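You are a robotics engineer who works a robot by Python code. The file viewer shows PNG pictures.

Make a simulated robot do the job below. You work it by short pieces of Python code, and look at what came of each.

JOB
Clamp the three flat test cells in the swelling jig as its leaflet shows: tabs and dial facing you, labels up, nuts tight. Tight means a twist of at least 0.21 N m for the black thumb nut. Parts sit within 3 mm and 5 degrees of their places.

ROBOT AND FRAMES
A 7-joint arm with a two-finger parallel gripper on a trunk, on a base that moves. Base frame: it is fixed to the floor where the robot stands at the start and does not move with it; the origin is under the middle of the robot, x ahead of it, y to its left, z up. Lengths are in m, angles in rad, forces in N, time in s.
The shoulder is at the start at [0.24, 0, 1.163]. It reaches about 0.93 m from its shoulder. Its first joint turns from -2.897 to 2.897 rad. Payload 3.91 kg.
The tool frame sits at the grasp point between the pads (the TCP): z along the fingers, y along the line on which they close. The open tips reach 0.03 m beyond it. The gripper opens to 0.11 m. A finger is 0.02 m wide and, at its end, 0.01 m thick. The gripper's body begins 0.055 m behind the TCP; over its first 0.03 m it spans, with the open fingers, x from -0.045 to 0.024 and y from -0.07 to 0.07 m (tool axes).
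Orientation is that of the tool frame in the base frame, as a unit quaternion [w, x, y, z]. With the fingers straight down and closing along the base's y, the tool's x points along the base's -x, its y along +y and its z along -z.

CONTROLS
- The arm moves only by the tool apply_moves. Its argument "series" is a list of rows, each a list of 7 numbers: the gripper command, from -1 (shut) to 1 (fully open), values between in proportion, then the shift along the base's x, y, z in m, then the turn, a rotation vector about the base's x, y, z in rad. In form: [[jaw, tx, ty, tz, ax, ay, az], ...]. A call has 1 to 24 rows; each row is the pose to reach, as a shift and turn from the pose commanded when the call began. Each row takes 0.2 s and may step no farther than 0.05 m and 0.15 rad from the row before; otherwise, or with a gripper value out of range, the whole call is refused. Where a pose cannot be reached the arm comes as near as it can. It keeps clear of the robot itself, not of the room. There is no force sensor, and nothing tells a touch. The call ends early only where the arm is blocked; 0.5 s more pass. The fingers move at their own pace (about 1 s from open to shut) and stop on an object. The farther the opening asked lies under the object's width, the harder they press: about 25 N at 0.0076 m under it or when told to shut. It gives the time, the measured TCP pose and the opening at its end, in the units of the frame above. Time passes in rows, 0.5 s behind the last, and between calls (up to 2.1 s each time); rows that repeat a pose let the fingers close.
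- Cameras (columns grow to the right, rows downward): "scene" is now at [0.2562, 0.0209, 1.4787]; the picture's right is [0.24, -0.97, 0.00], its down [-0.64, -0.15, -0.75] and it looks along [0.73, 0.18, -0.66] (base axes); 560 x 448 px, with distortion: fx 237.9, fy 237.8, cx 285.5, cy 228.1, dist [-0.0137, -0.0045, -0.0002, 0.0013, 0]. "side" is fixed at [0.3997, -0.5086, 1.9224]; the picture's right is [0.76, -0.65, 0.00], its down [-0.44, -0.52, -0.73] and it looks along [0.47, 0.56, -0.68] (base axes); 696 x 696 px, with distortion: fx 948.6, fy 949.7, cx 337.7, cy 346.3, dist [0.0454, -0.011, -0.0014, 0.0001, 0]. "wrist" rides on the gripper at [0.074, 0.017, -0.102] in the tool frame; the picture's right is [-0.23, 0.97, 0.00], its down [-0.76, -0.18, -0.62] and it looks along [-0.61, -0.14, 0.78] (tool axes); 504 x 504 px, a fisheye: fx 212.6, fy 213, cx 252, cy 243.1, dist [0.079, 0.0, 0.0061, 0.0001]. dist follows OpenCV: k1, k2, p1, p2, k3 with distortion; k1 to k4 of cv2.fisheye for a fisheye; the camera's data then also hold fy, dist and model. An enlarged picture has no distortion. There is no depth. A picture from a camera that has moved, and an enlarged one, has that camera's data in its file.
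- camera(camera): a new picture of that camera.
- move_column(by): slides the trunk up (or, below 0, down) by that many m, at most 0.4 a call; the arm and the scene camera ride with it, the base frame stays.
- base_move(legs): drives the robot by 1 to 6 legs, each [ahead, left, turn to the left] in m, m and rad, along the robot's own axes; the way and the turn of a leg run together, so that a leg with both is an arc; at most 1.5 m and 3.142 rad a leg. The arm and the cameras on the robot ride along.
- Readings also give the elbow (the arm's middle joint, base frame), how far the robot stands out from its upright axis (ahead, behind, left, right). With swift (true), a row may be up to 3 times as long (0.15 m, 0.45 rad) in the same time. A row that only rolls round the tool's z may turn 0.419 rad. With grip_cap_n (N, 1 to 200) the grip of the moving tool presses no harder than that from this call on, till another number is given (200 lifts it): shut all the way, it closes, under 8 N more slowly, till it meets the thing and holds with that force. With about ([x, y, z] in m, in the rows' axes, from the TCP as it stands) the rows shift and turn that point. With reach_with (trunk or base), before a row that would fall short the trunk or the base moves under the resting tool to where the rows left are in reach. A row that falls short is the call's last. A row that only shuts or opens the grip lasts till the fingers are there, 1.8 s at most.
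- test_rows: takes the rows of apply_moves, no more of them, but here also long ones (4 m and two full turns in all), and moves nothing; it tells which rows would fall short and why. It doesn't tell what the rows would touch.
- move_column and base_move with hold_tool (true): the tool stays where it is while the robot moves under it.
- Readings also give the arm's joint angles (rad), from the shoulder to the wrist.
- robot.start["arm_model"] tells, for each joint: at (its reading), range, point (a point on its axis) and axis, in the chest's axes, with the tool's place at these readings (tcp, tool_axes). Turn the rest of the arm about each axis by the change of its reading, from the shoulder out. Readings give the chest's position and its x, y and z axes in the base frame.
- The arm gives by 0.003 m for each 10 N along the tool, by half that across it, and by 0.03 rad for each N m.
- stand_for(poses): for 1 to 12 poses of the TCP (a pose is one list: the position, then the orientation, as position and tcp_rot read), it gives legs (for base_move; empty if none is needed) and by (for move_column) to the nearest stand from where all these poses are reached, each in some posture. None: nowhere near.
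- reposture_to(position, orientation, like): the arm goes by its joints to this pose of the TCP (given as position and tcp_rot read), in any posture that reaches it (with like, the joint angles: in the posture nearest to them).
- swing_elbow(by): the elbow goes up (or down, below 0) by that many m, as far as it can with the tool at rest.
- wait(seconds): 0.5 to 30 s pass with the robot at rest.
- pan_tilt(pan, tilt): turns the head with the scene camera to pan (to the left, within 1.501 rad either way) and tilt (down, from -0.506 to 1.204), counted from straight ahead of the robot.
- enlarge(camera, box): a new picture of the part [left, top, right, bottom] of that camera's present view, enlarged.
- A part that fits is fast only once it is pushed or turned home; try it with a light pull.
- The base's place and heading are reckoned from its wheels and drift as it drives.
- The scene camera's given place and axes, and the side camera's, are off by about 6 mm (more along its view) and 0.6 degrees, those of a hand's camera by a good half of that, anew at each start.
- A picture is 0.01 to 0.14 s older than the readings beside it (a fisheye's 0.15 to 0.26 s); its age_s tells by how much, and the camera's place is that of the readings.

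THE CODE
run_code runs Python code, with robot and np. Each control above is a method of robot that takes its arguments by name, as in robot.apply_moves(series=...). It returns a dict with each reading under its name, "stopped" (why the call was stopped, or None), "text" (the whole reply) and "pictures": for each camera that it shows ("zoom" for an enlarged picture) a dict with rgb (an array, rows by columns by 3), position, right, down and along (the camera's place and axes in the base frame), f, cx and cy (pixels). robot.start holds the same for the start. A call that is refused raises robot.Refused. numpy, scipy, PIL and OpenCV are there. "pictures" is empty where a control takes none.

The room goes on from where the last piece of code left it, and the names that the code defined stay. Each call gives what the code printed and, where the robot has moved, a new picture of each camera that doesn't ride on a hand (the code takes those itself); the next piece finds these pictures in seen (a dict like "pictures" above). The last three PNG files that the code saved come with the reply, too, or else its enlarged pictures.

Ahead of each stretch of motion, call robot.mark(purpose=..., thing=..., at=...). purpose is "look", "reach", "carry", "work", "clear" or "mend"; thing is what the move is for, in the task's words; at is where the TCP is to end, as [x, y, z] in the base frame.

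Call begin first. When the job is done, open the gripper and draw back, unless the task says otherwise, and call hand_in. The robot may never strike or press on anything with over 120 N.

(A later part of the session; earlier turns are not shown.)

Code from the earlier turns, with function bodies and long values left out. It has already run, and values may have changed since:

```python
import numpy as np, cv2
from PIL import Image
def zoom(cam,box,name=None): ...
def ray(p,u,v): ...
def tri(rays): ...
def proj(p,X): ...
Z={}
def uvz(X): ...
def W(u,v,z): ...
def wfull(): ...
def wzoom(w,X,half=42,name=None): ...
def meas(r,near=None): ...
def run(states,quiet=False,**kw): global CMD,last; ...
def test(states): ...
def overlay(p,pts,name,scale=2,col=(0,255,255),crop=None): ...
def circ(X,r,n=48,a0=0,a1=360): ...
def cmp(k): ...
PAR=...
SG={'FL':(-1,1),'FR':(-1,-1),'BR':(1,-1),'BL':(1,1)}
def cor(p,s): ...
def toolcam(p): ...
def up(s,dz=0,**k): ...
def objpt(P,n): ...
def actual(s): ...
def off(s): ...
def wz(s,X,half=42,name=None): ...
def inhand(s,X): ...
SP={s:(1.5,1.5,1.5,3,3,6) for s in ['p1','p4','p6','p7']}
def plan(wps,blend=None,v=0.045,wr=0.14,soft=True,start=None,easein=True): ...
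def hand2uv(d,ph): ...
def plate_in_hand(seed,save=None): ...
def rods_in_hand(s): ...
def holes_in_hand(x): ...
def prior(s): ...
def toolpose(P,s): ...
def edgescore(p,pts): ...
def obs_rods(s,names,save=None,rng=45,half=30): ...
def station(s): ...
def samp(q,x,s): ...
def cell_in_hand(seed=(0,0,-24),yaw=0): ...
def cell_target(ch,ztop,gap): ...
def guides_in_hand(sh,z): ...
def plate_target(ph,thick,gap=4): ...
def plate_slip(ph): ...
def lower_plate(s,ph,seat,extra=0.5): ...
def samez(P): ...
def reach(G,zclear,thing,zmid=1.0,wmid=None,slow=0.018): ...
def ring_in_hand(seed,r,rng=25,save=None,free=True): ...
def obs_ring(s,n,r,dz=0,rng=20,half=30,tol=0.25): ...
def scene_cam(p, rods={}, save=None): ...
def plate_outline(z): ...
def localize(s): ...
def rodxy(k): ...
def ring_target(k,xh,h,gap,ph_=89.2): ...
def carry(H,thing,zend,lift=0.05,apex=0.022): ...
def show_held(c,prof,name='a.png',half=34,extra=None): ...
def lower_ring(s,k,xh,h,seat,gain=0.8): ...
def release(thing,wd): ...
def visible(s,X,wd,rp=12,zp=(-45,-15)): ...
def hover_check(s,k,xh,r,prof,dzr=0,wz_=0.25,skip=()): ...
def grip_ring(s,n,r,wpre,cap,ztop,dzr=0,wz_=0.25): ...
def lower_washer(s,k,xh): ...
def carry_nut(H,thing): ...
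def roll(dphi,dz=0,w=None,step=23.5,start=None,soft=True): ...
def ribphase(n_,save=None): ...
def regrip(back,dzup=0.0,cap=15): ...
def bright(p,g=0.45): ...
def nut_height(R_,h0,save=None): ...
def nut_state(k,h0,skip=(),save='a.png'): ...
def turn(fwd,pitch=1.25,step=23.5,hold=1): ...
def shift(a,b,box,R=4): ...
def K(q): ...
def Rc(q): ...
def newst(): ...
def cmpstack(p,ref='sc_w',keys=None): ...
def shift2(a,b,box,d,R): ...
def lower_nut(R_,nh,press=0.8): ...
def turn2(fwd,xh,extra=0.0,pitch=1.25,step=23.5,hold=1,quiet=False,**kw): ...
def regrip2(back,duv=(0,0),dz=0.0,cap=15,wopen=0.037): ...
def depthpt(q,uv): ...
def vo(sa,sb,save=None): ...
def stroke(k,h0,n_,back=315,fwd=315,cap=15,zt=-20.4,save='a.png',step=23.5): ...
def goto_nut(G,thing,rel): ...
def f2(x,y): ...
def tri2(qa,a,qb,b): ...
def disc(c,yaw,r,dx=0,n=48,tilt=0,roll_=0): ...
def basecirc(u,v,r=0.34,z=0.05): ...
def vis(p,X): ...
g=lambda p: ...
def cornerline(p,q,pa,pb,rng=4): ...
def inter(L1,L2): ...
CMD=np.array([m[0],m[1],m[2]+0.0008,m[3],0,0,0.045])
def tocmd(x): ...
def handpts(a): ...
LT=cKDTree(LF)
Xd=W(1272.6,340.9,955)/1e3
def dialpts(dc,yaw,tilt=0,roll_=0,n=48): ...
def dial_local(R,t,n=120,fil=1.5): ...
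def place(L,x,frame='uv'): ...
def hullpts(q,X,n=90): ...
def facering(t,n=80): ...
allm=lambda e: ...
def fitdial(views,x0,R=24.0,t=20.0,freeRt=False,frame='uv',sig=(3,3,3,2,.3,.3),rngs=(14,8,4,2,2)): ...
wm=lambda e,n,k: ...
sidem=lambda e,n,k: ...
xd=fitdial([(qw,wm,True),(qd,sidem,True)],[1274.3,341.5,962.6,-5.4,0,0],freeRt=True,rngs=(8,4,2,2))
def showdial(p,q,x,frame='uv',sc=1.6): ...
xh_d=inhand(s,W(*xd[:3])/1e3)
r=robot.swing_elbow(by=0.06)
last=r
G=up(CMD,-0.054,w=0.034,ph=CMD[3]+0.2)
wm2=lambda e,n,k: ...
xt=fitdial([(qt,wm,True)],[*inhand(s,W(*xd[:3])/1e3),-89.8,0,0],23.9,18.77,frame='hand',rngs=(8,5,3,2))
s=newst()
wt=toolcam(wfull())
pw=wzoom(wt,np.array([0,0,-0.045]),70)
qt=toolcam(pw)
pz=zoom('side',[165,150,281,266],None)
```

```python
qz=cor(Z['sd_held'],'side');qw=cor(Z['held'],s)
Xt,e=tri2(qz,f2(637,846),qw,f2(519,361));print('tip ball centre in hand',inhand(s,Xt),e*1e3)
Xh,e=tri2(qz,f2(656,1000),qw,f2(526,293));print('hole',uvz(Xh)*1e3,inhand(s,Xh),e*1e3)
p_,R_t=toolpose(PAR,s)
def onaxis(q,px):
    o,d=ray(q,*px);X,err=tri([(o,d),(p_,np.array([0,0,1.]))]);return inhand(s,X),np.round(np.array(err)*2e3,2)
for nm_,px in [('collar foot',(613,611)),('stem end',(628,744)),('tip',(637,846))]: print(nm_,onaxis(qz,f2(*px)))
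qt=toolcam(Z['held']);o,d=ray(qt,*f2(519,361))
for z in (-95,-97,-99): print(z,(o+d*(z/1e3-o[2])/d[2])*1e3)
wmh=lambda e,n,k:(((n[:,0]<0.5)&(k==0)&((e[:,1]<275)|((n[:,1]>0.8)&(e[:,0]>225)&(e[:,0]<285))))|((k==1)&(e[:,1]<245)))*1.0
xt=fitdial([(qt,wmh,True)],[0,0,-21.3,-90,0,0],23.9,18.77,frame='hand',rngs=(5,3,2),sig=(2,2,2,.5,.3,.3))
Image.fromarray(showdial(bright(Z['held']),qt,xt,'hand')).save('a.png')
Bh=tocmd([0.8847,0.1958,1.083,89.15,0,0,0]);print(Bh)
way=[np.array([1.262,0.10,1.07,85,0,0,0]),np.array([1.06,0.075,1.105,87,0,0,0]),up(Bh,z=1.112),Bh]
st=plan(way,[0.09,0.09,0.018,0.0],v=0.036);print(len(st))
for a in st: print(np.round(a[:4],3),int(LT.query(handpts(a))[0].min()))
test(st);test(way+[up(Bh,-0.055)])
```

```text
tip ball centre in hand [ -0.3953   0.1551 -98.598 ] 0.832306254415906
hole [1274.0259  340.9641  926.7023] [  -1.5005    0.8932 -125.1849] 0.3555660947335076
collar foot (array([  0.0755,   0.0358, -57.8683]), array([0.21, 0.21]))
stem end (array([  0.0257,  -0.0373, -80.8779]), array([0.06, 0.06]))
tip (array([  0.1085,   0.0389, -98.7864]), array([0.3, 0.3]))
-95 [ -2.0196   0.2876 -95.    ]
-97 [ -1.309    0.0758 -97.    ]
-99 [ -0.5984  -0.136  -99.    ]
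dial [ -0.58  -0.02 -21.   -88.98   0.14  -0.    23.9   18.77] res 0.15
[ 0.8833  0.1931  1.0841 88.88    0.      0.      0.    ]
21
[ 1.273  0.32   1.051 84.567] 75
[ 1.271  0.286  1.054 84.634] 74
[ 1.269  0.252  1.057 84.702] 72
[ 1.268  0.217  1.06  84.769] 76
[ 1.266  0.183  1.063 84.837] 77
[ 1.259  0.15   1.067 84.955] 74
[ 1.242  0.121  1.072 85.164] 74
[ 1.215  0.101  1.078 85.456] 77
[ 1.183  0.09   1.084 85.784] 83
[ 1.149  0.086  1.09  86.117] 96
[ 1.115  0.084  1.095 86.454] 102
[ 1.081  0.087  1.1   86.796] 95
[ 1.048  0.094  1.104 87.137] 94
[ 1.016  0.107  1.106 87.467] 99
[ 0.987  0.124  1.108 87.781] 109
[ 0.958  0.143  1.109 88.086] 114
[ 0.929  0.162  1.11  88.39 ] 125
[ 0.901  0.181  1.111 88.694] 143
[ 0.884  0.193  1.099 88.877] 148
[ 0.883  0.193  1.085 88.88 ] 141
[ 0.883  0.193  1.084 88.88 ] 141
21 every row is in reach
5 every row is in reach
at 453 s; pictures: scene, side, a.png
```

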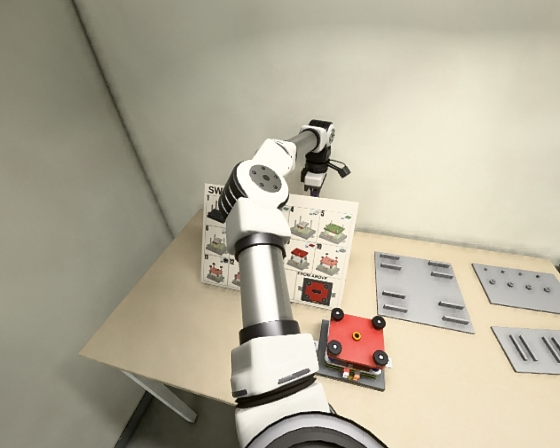

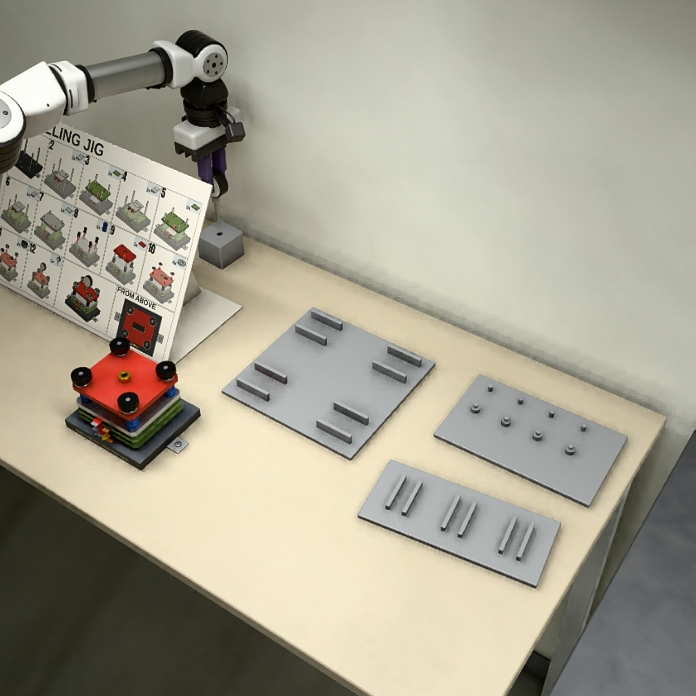

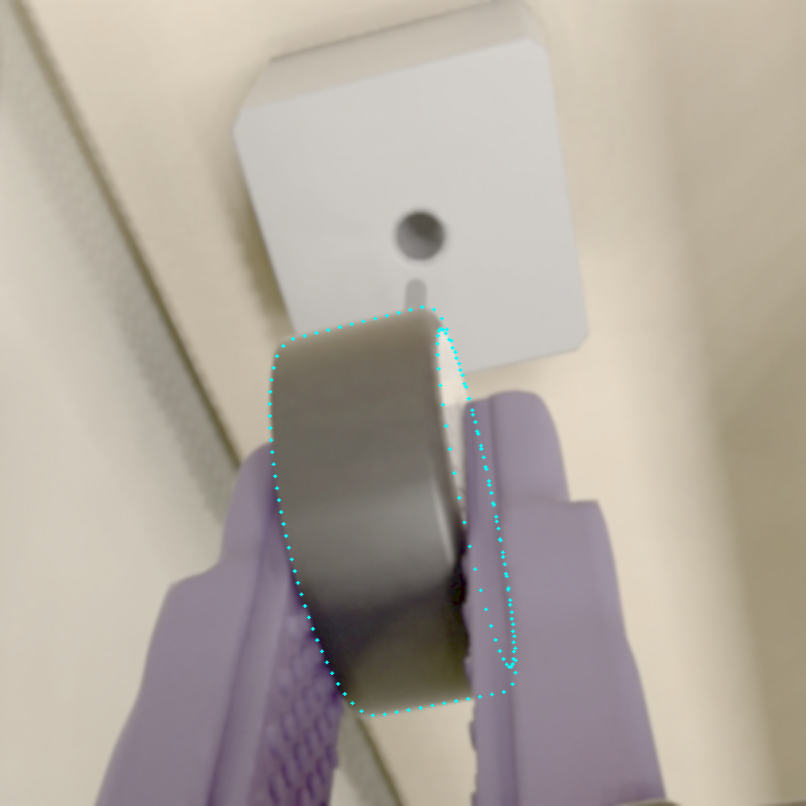

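```python
run(st)
print('elbow',uvz(last['elbow']))
s=newst();SP[s]=(1.5,1.5,1.5,2,2,4);cmp(s)
vis_=[j for j in SG if visible(s,objpt(PAR,'rod'+j),18,22,(-50,3))];print(vis_)
obs_rods(s,['rod'+j for j in vis_],None,40);localize(s)
Bx=inhand(s,objpt(PAR,'boss'));print('boss in hand',Bx)
wt=toolcam(wfull());pw=wzoom(wt,np.array([0,0,-0.1]),25);qt=toolcam(pw)
overlay(pw,proj(qt,np.vstack([circ(Bx/1e3,0.0054,30),circ(Bx/1e3,0.00805,40),[[-0.0005,0,-0.0987]]])),'a.png',2)
pz=zoom('side',[66,300,182,416],None);Z['sd_hover']=pz;Image.fromarray(pz['rgb']).resize((1044,1044),Image.BICUBIC).save('b.png')
```

```text
t 457.1 meas [ 0.8825  0.1917  1.0864 88.7295 -0.1603  0.0235  0.0177] 
  err mm [-0.8 -1.4  2.3] deg [-0.15 -0.16  0.02] q [-1.068, 1.845, 1.225, 2.44, 1.133, 1.571, 0.152]
elbow [0.8052 0.5465 1.2754]
p112 fk [1.7 2.5 2.5] [-3.6 -0.6  1.9] | tcp [-0.8 -1.4  2.3] [-2.8  0.4 -2.6] | cam [0.4 1.9 1.7] [-3.8  0.8 -2. ] |
['FL', 'FR', 'BR']
rodFL [0.6 1.8] 3.03 0.09 19.5 True
rodFR [1.4 2.1] 3.04 0.15 52.0 True
rodBR [1.4 1.5] 3.05 0.13 45.4 True
loc p112 [ 0.14 -0.2  -0.05 -0.01 -0.01  0.88] res 0.1 off [1.73 2.23 2.11] [ 0.16 -0.2  -0.04]
boss in hand [   0.869     0.4061 -110.3097]
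at 457 s; pictures: scene, side, a.png, b.png
```

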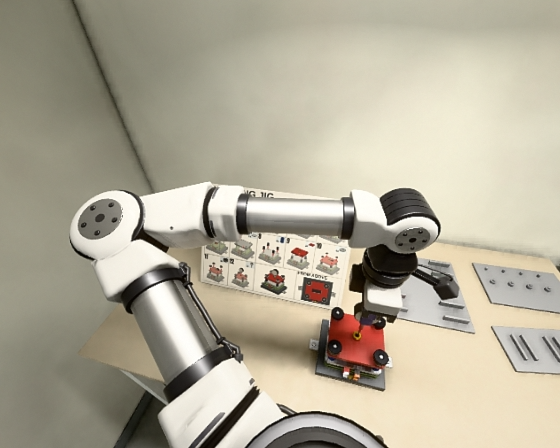

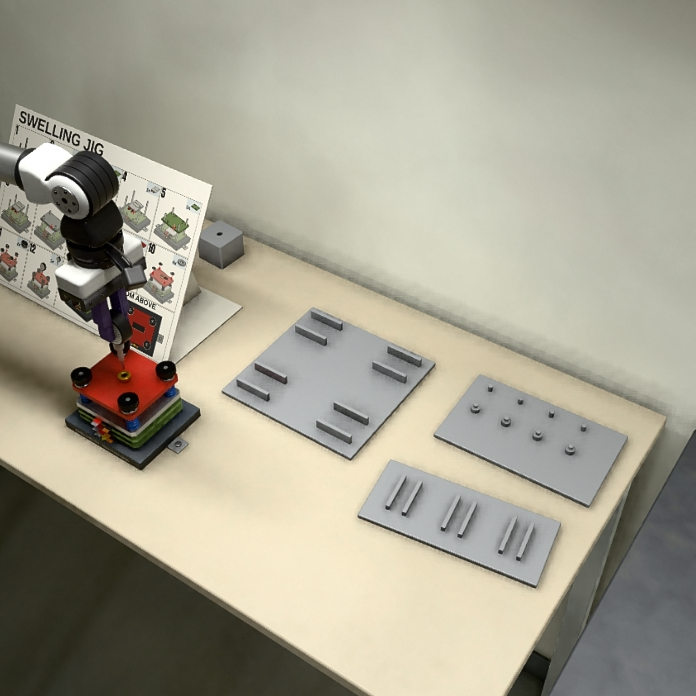

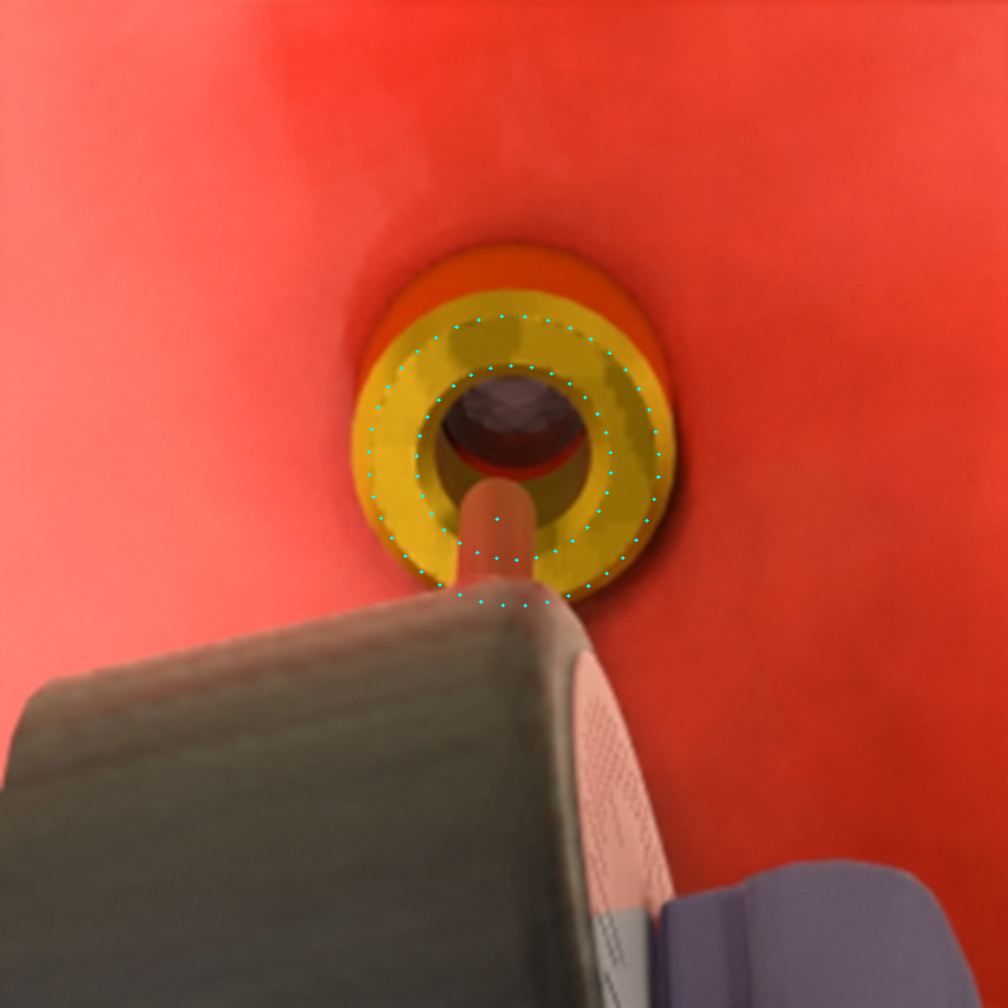

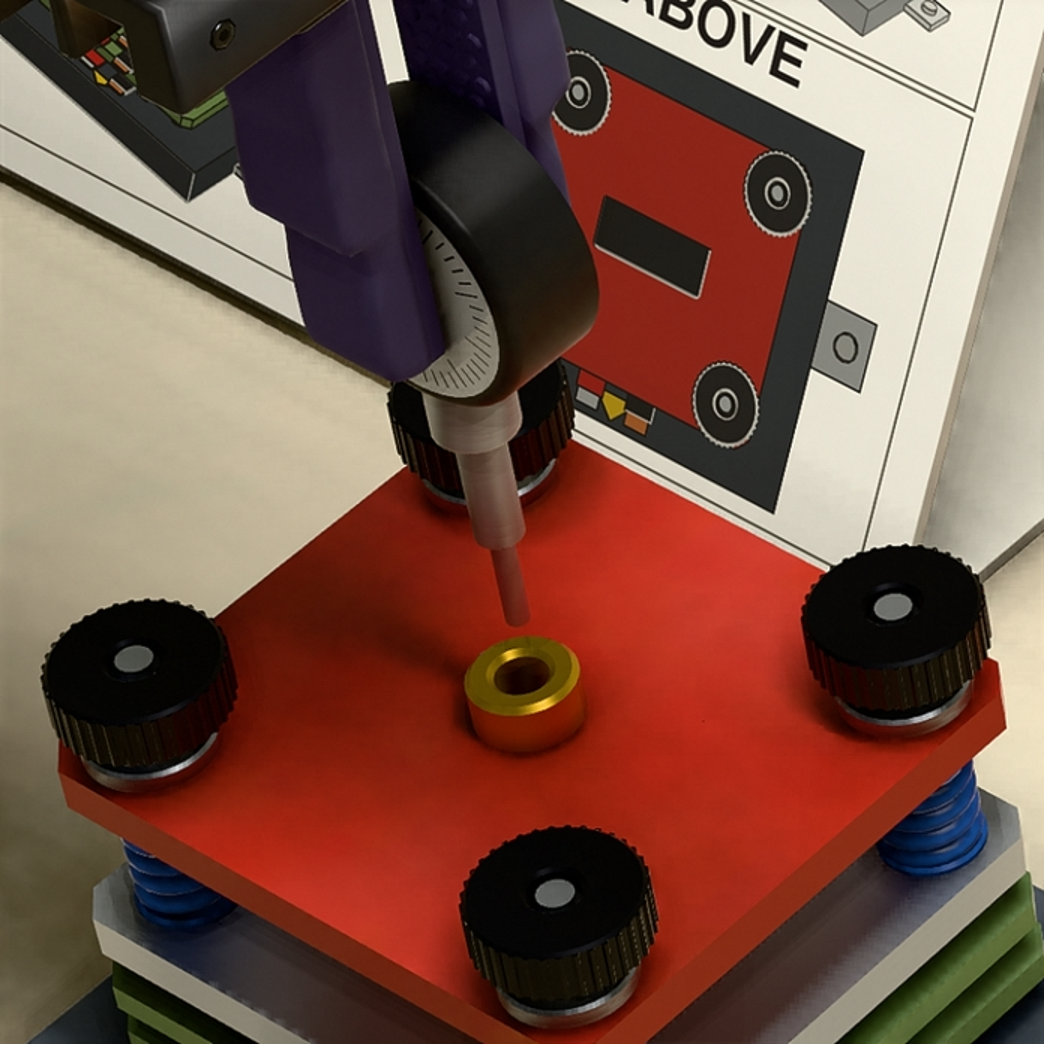

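```python
stem=np.array([-0.35,0.0,-80.9])
t=up(CMD,(Bx[2]-stem[2]+2.5)/1e3);t[:2]+=hand2uv(Bx-stem,CMD[3])[:2]/1e3
robot.mark(purpose='carry',thing='dial gauge',at=W(t[0],t[1],t[2]-0.026).tolist())
mid=up(t,0.017)
run(plan([mid,t],[0.005,0],v=0.009))
def dial_state(tag):
    global s,Bx
    s=newst();SP[s]=(1.5,1.5,1.5,2,2,4)
    vis_=[j for j in SG if visible(s,objpt(PAR,'rod'+j),18,22,(-50,3))]
    obs_rods(s,['rod'+j for j in vis_],None,40);localize(s)
    Bx=inhand(s,objpt(PAR,'boss'));print('boss in hand',Bx)
    pz=zoom('side',[66,310,182,426],None);Z['sd_'+tag]=pz;Image.fromarray(pz['rgb']).resize((1044,1044),Image.BICUBIC).save('b.png')
    wt=toolcam(wfull());pw=wzoom(wt,np.array([0,0,-0.045]),70);qt=toolcam(pw)
    xt=fitdial([(qt,wmh,True)],[-0.5,0,-21.0,-90,0,0],23.9,18.77,frame='hand',rngs=(6,3,2),sig=(2,2,2,.5,.3,.3))
    Image.fromarray(showdial(bright(pw),qt,xt,'hand')).save('a.png');return xt
xt=dial_state('in1')
```

```text
t 458.6 meas [ 0.8824  0.1948  1.0598 88.7295 -0.1603  0.0235  0.0177] 
  err mm [-0.5  0.5  2.6] deg [-0.15 -0.16  0.02] q [-1.066, 1.82, 1.3, 2.471, 1.206, 1.534, 0.141]
rodFL [1.8 0.3] 3.03 0.13 18.4 True
rodFR [ 2.8 -2.4] 3.03 0.13 51.5 True
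rodBR [ 0.7 -2.8] 3.04 0.15 41.1 True
loc p113 [ 0.15  0.32 -0.38 -0.19 -0.26  1.45] res 0.2 off [1.83 2.19 2.32] [ 0.12 -0.28 -0.04]
boss in hand [ -0.2871   0.0828 -83.6175]
dial [ -0.64  -0.22 -20.88 -89.75   0.59  -0.01  23.9   18.77] res 0.22
at 459 s; pictures: scene, side, b.png, a.png
```

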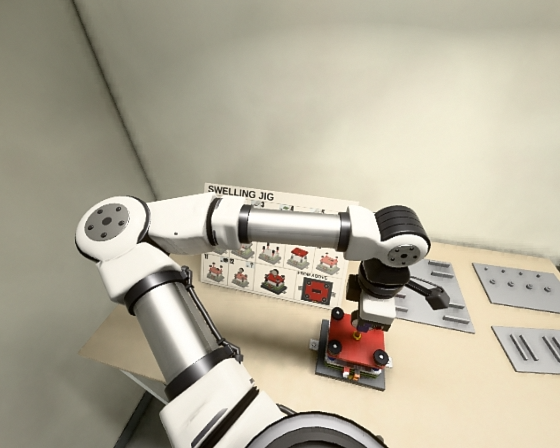

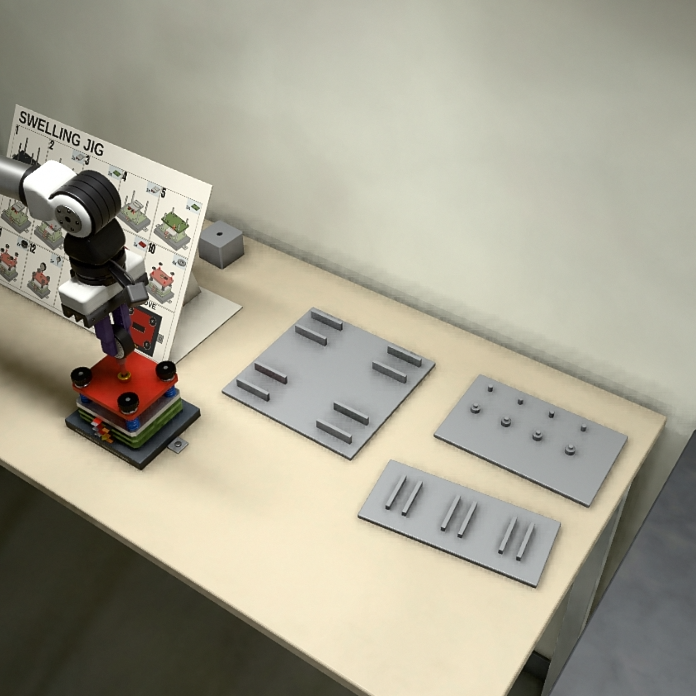

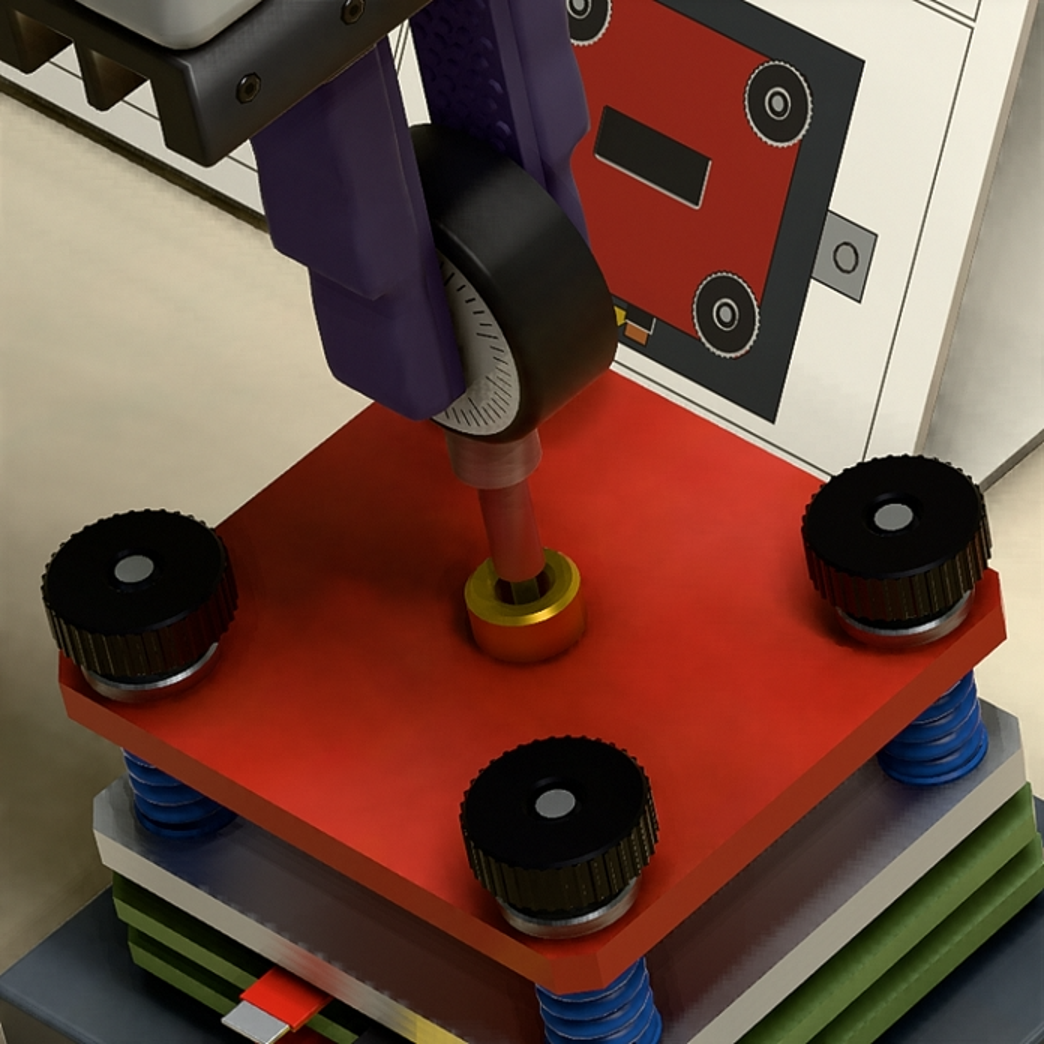

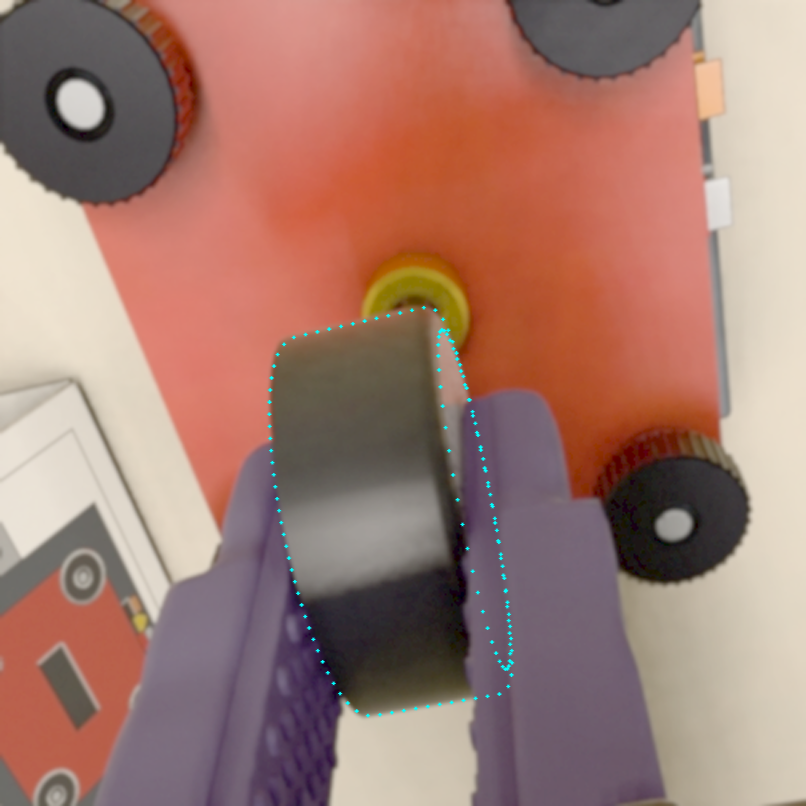

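```python
t=up(CMD,(Bx[2]+57.2-1.5)/1e3)
robot.mark(purpose='work',thing='dial gauge',at=W(*t[:3]).tolist())
st=plan([t],v=0.0055);st.append(st[-1]);test(st)
run(st)
xt=dial_state('in2')
```

```text
9 every row is in reach
t 460.5 meas [ 0.8821  0.1935  1.0335 88.7295 -0.1603  0.0235  0.0177] 
  err mm [-0.8 -0.8  4.2] deg [-0.15 -0.16  0.02] q [-1.059, 1.796, 1.384, 2.496, 1.288, 1.496, 0.127]
rodFL [5.5 0.1] 3.02 0.15 20.8 True
rodFR [ 9.3 -4.5] 3.03 0.15 54.5 True
rodBR [ 3.1 -6.1] 3.03 0.13 37.8 True
loc p114 [ 0.54  0.55 -0.58  0.29  0.03  3.36] res 0.2 off [1.98 2.32 2.85] [ 0.17 -0.28 -0.08]
boss in hand [ -0.5594   0.2463 -56.2301]
dial [ -0.42  -0.39 -21.16 -89.91   0.23  -0.01  23.9   18.77] res 0.21
at 461 s; pictures: scene, side, b.png, a.png
```

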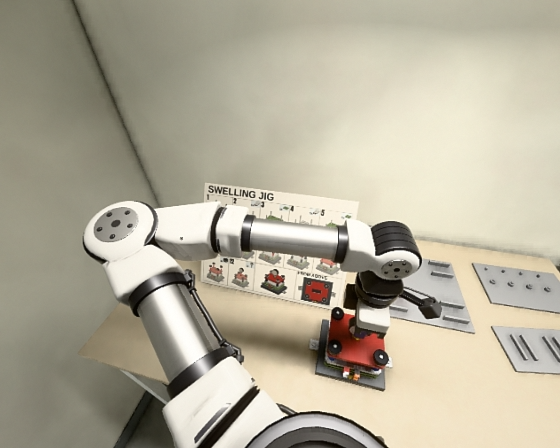

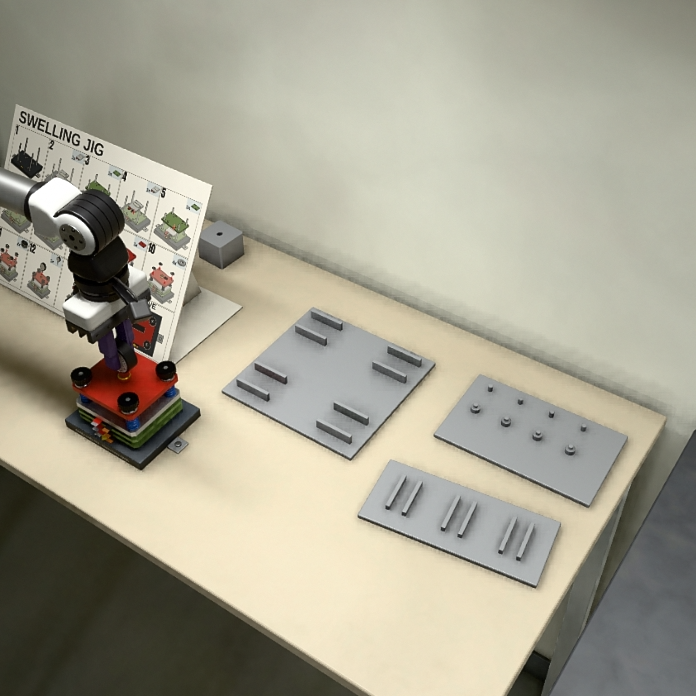

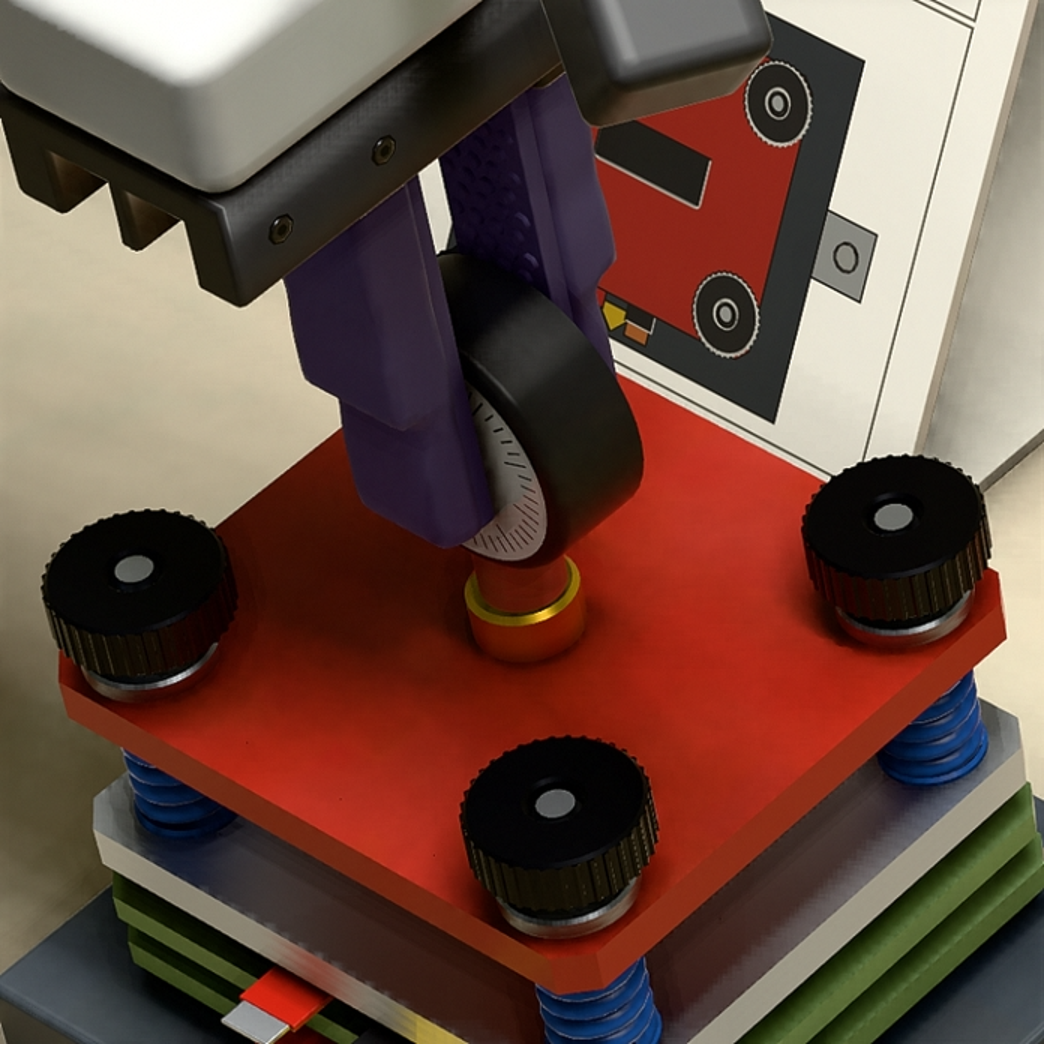

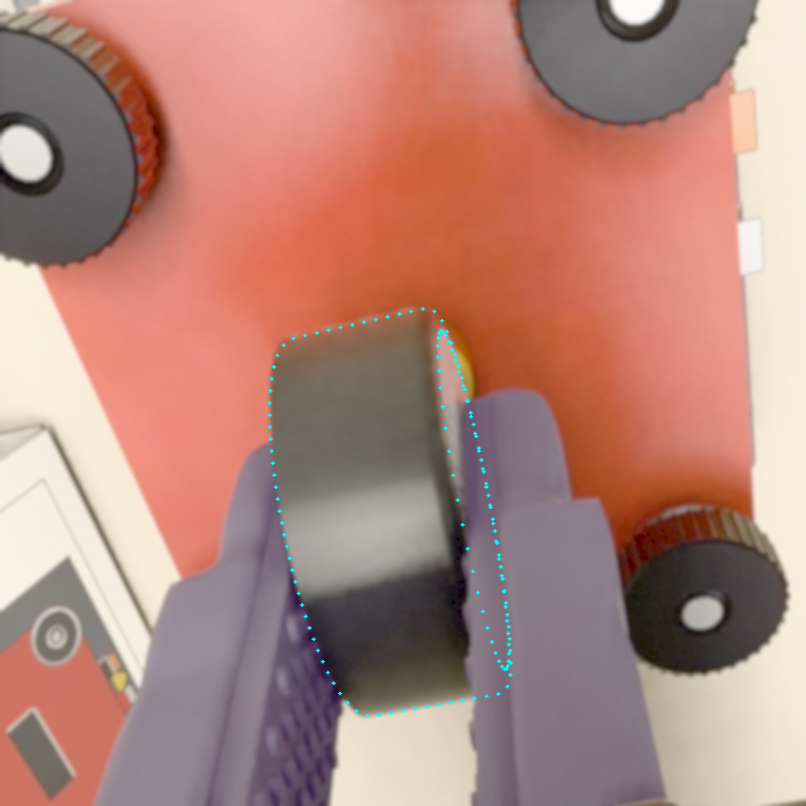

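```python
z_seat=CMD[2]+0.0008   # commanded height at which the hand is about unloaded
t=up(CMD,-0.0042);st=[up(CMD,-0.0021),t,t]
run(st)
xt=dial_state('in3')
def dshift(a,b): 
    print('dial',shift2(Z[a]['rgb'],Z[b]['rgb'],[365,235,435,380],np.zeros(2),6).round(2),'face',shift2(Z[a]['rgb'],Z[b]['rgb'],[335,300,370,378],np.zeros(2),6).round(2),'finger',shift2(Z[a]['rgb'],Z[b]['rgb'],[225,300,300,370],np.zeros(2),9).round(2),'boss',shift2(Z[a]['rgb'],Z[b]['rgb'],[305,412,395,445],np.zeros(2),3).round(2),'nut',shift2(Z[a]['rgb'],Z[b]['rgb'],[300,485,445,620],np.zeros(2),3).round(2))
dshift('sd_in2','sd_in3')
q=cor(Z['sd_in3'],'side');X=objpt(PAR,'boss');print('px per mm up',proj(q,X+[0,0,.001])-proj(q,X))
```

```text
t 461.2 meas [ 0.882   0.1935  1.0334 88.659  -0.276  -0.2052  0.0177] 
  err mm [-0.9 -0.8  8.3] deg [-0.22 -0.28 -0.21] q [-1.059, 1.796, 1.386, 2.496, 1.292, 1.494, 0.127]
rodFL [-1.2  3. ] 3.04 0.13 22.2 True
rodFR [ 0.9 -3.2] 3.03 0.16 57.1 True
rodBR [-5.2 -4.1] 3.04 0.13 39.1 True
loc p115 [-0.25  0.46 -0.91 -0.24 -0.3   2.88] res 0.3 off [1.85 2.38 6.99] [ 0.15 -0.35 -0.23]
boss in hand [ -0.5539   0.2695 -56.1639]
dial [ -0.43  -0.39 -21.15 -89.91   0.22  -0.01  23.9   18.77] res 0.21
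dial [-0.3 -0.1] face [-0.3  0.2] finger [-0.4  0.2] boss [0. 0.] nut [0. 0.]
px per mm up [[-0.6499 -3.0173]]
at 461 s; pictures: scene, side, b.png, a.png
```

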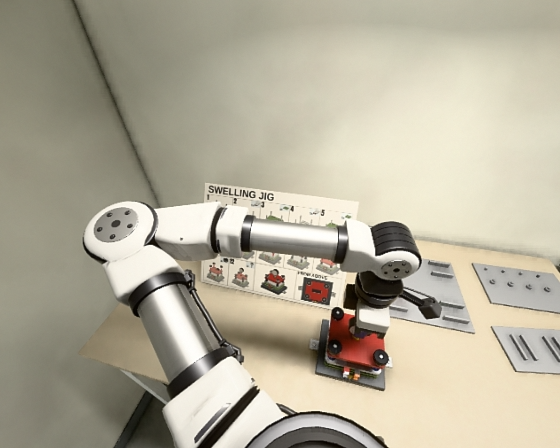

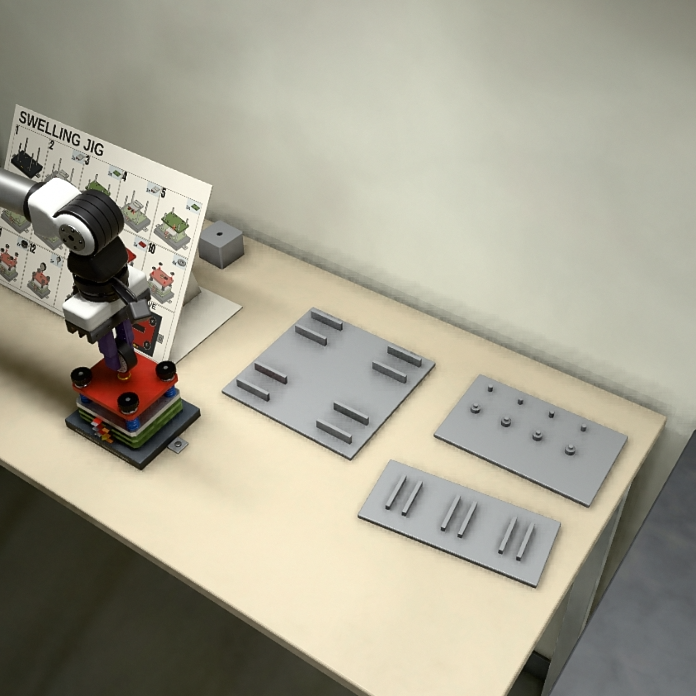

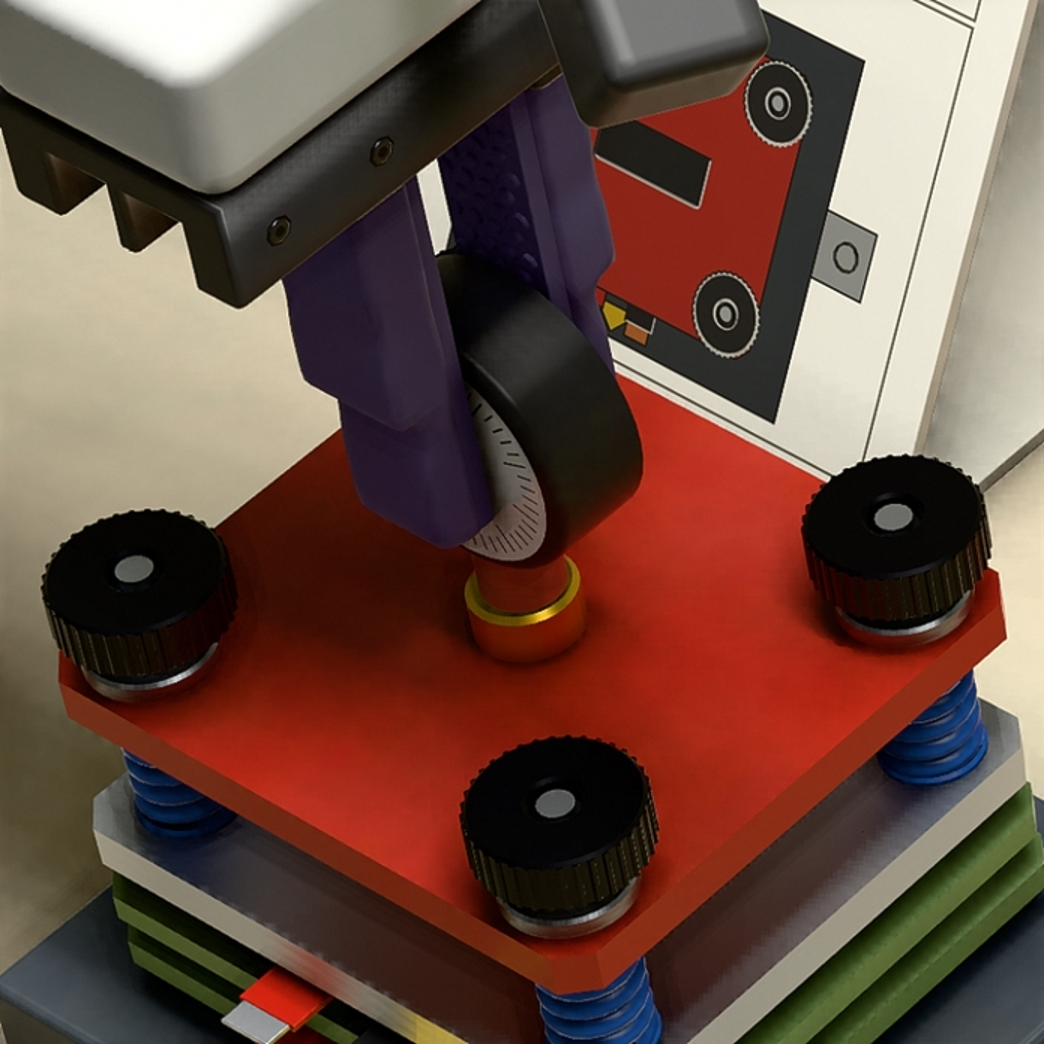

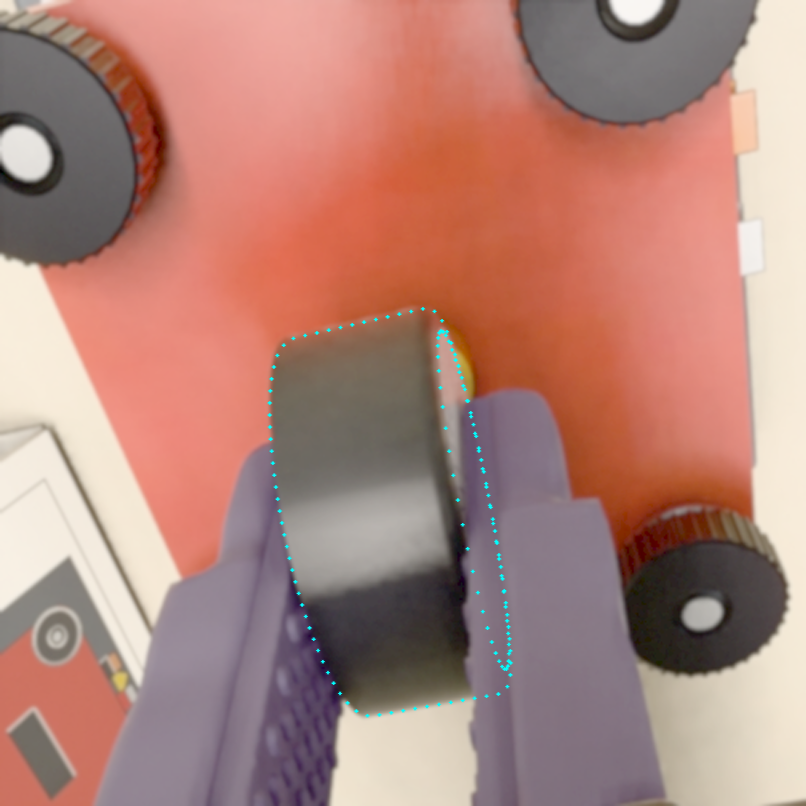

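```python
z_act=actual(s)[2];z_neut=z_act-0.0023;print(z_act,z_neut,CMD[2])
t=up(CMD,z=z_neut+0.0017)
run([up(CMD,z=z_neut-0.001),t,t])
xt=dial_state('in4');dshift('sd_in3','sd_in4')
```

```text
1.0320601410800676 1.0297601410800676 1.0250727978022545
t 461.9 meas [ 0.882   0.1934  1.034  88.7295 -0.1603  0.0235  0.0177] 
  err mm [-0.9 -0.9  2.5] deg [-0.15 -0.16  0.02] q [-1.059, 1.798, 1.382, 2.494, 1.285, 1.497, 0.127]
rodFL [3.1 5.4] 3.04 0.11 22.9 True
rodFR [ 4.6 -0.6] 3.04 0.2 57.5 True
rodBR [-2.   0.1] 3.05 0.13 40.9 True
loc p116 [ 0.16  0.23 -1.17  0.02 -0.    1.43] res 0.2 off [1.94 2.25 0.74] [ 0.15 -0.25 -0.06]
boss in hand [ -0.5168   0.2003 -56.2999]
dial [ -0.4   -0.43 -21.18 -89.94   0.16  -0.    23.9   18.77] res 0.23
dial [0.1 0. ] face [ 0. -1.] finger [ 0.1 -0.8] boss [0. 0.] nut [0. 0.]
at 462 s; pictures: scene, side, b.png, a.png
```

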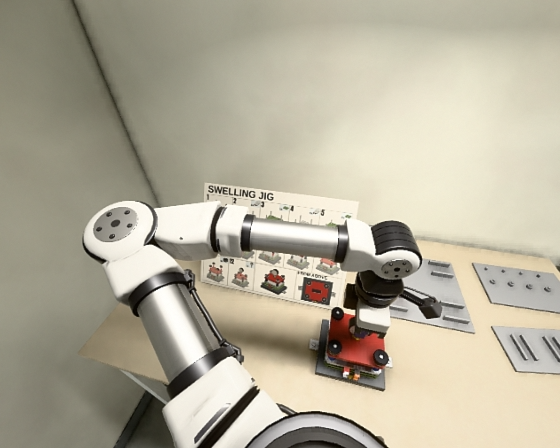

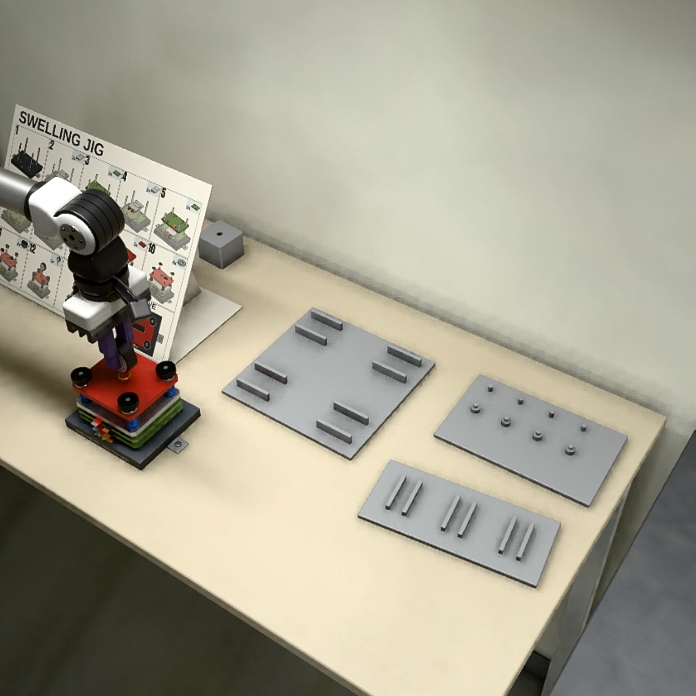

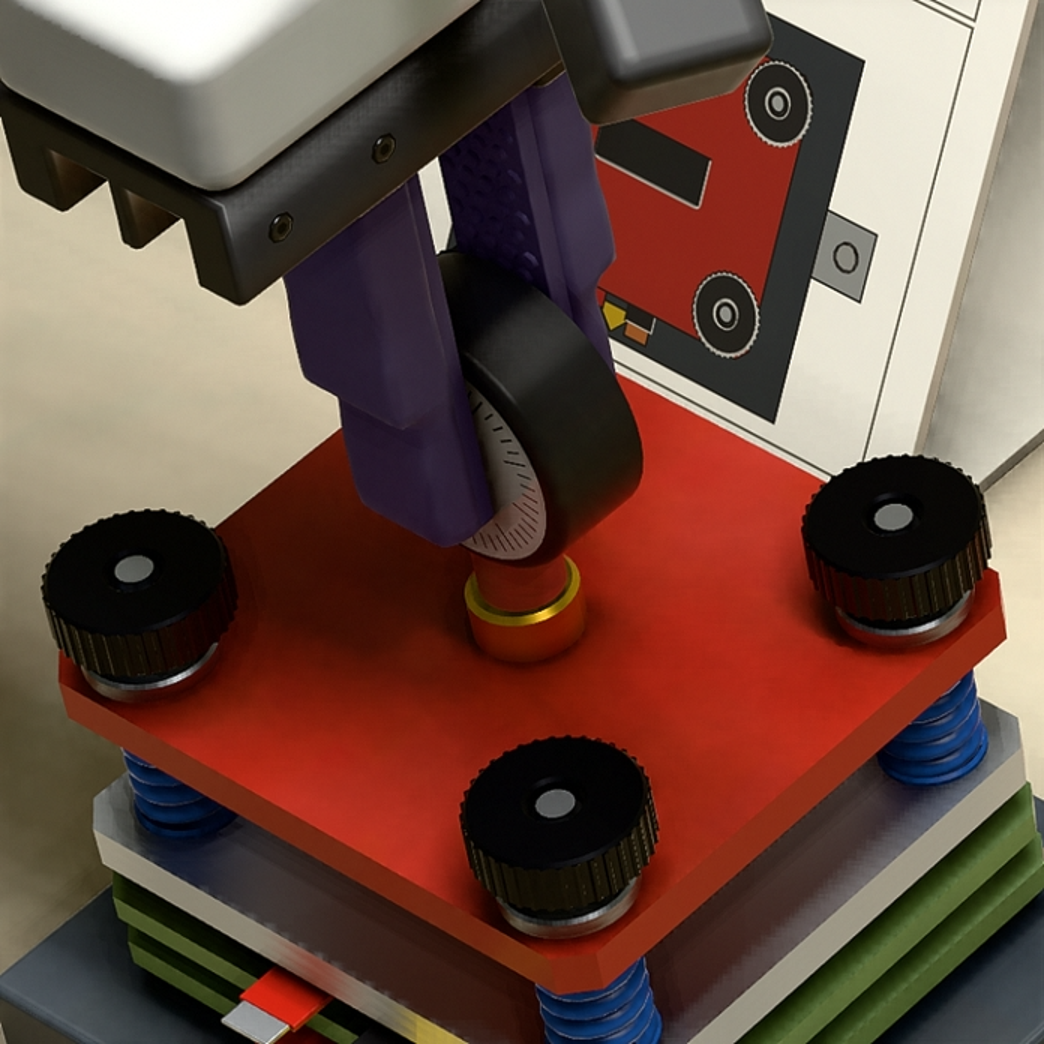

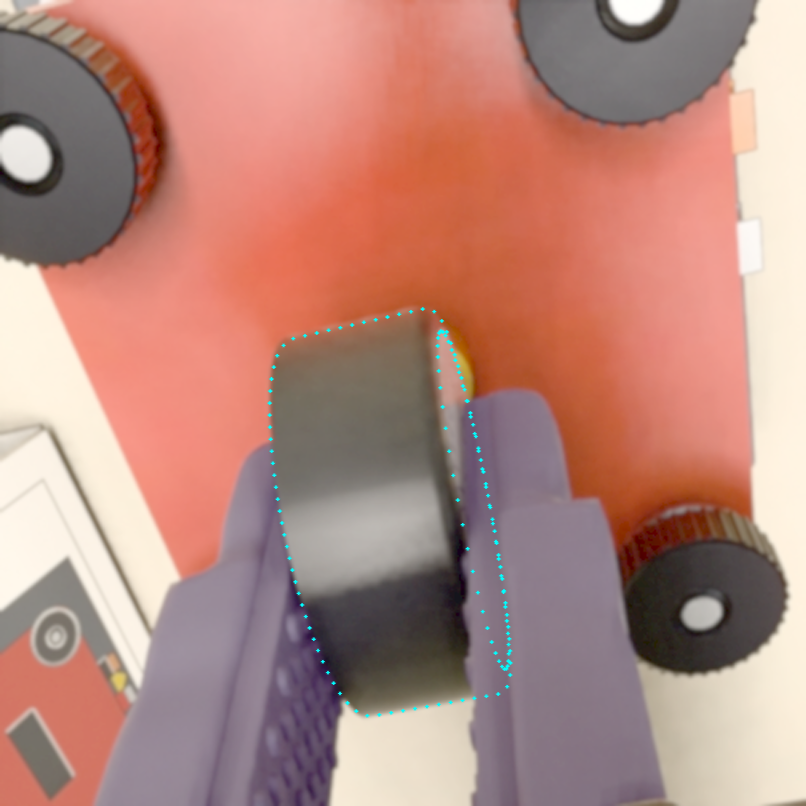

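```python
t=up(CMD,0.002)
run([t,t])
xt=dial_state('in5');dshift('sd_in3','sd_in5')
```

```text
t 462.4 meas [ 0.883   0.1928  1.0362 88.7295 -0.1838 -0.1368  0.0177] 
  err mm [ 0.1 -1.5  2.7] deg [-0.15 -0.18 -0.14] q [-1.061, 1.801, 1.374, 2.492, 1.276, 1.501, 0.129]
rodFL [5.9 8.6] 3.04 0.14 22.5 True
rodFR [6.7 4.9] 3.04 0.15 53.2 True
rodBR [2.5 4.7] 3.04 0.14 39.9 True
loc p117 [ 0.48 -0.21 -1.14 -0.31 -0.39  1.  ] res 0.2 off [2.03 2.25 1.26] [ 0.17 -0.21 -0.03]
boss in hand [ -0.5498   0.2507 -58.8197]
dial [ -0.51  -0.32 -21.05 -89.76   0.18  -0.01  23.9   18.77] res 0.23
dial [ 0.3 -0.4] face [-0.7 -7.1] finger [ -1.1 -10.1] boss [-0.1  0. ] nut [0. 0.]
at 462 s; pictures: scene, side, b.png, a.png
```

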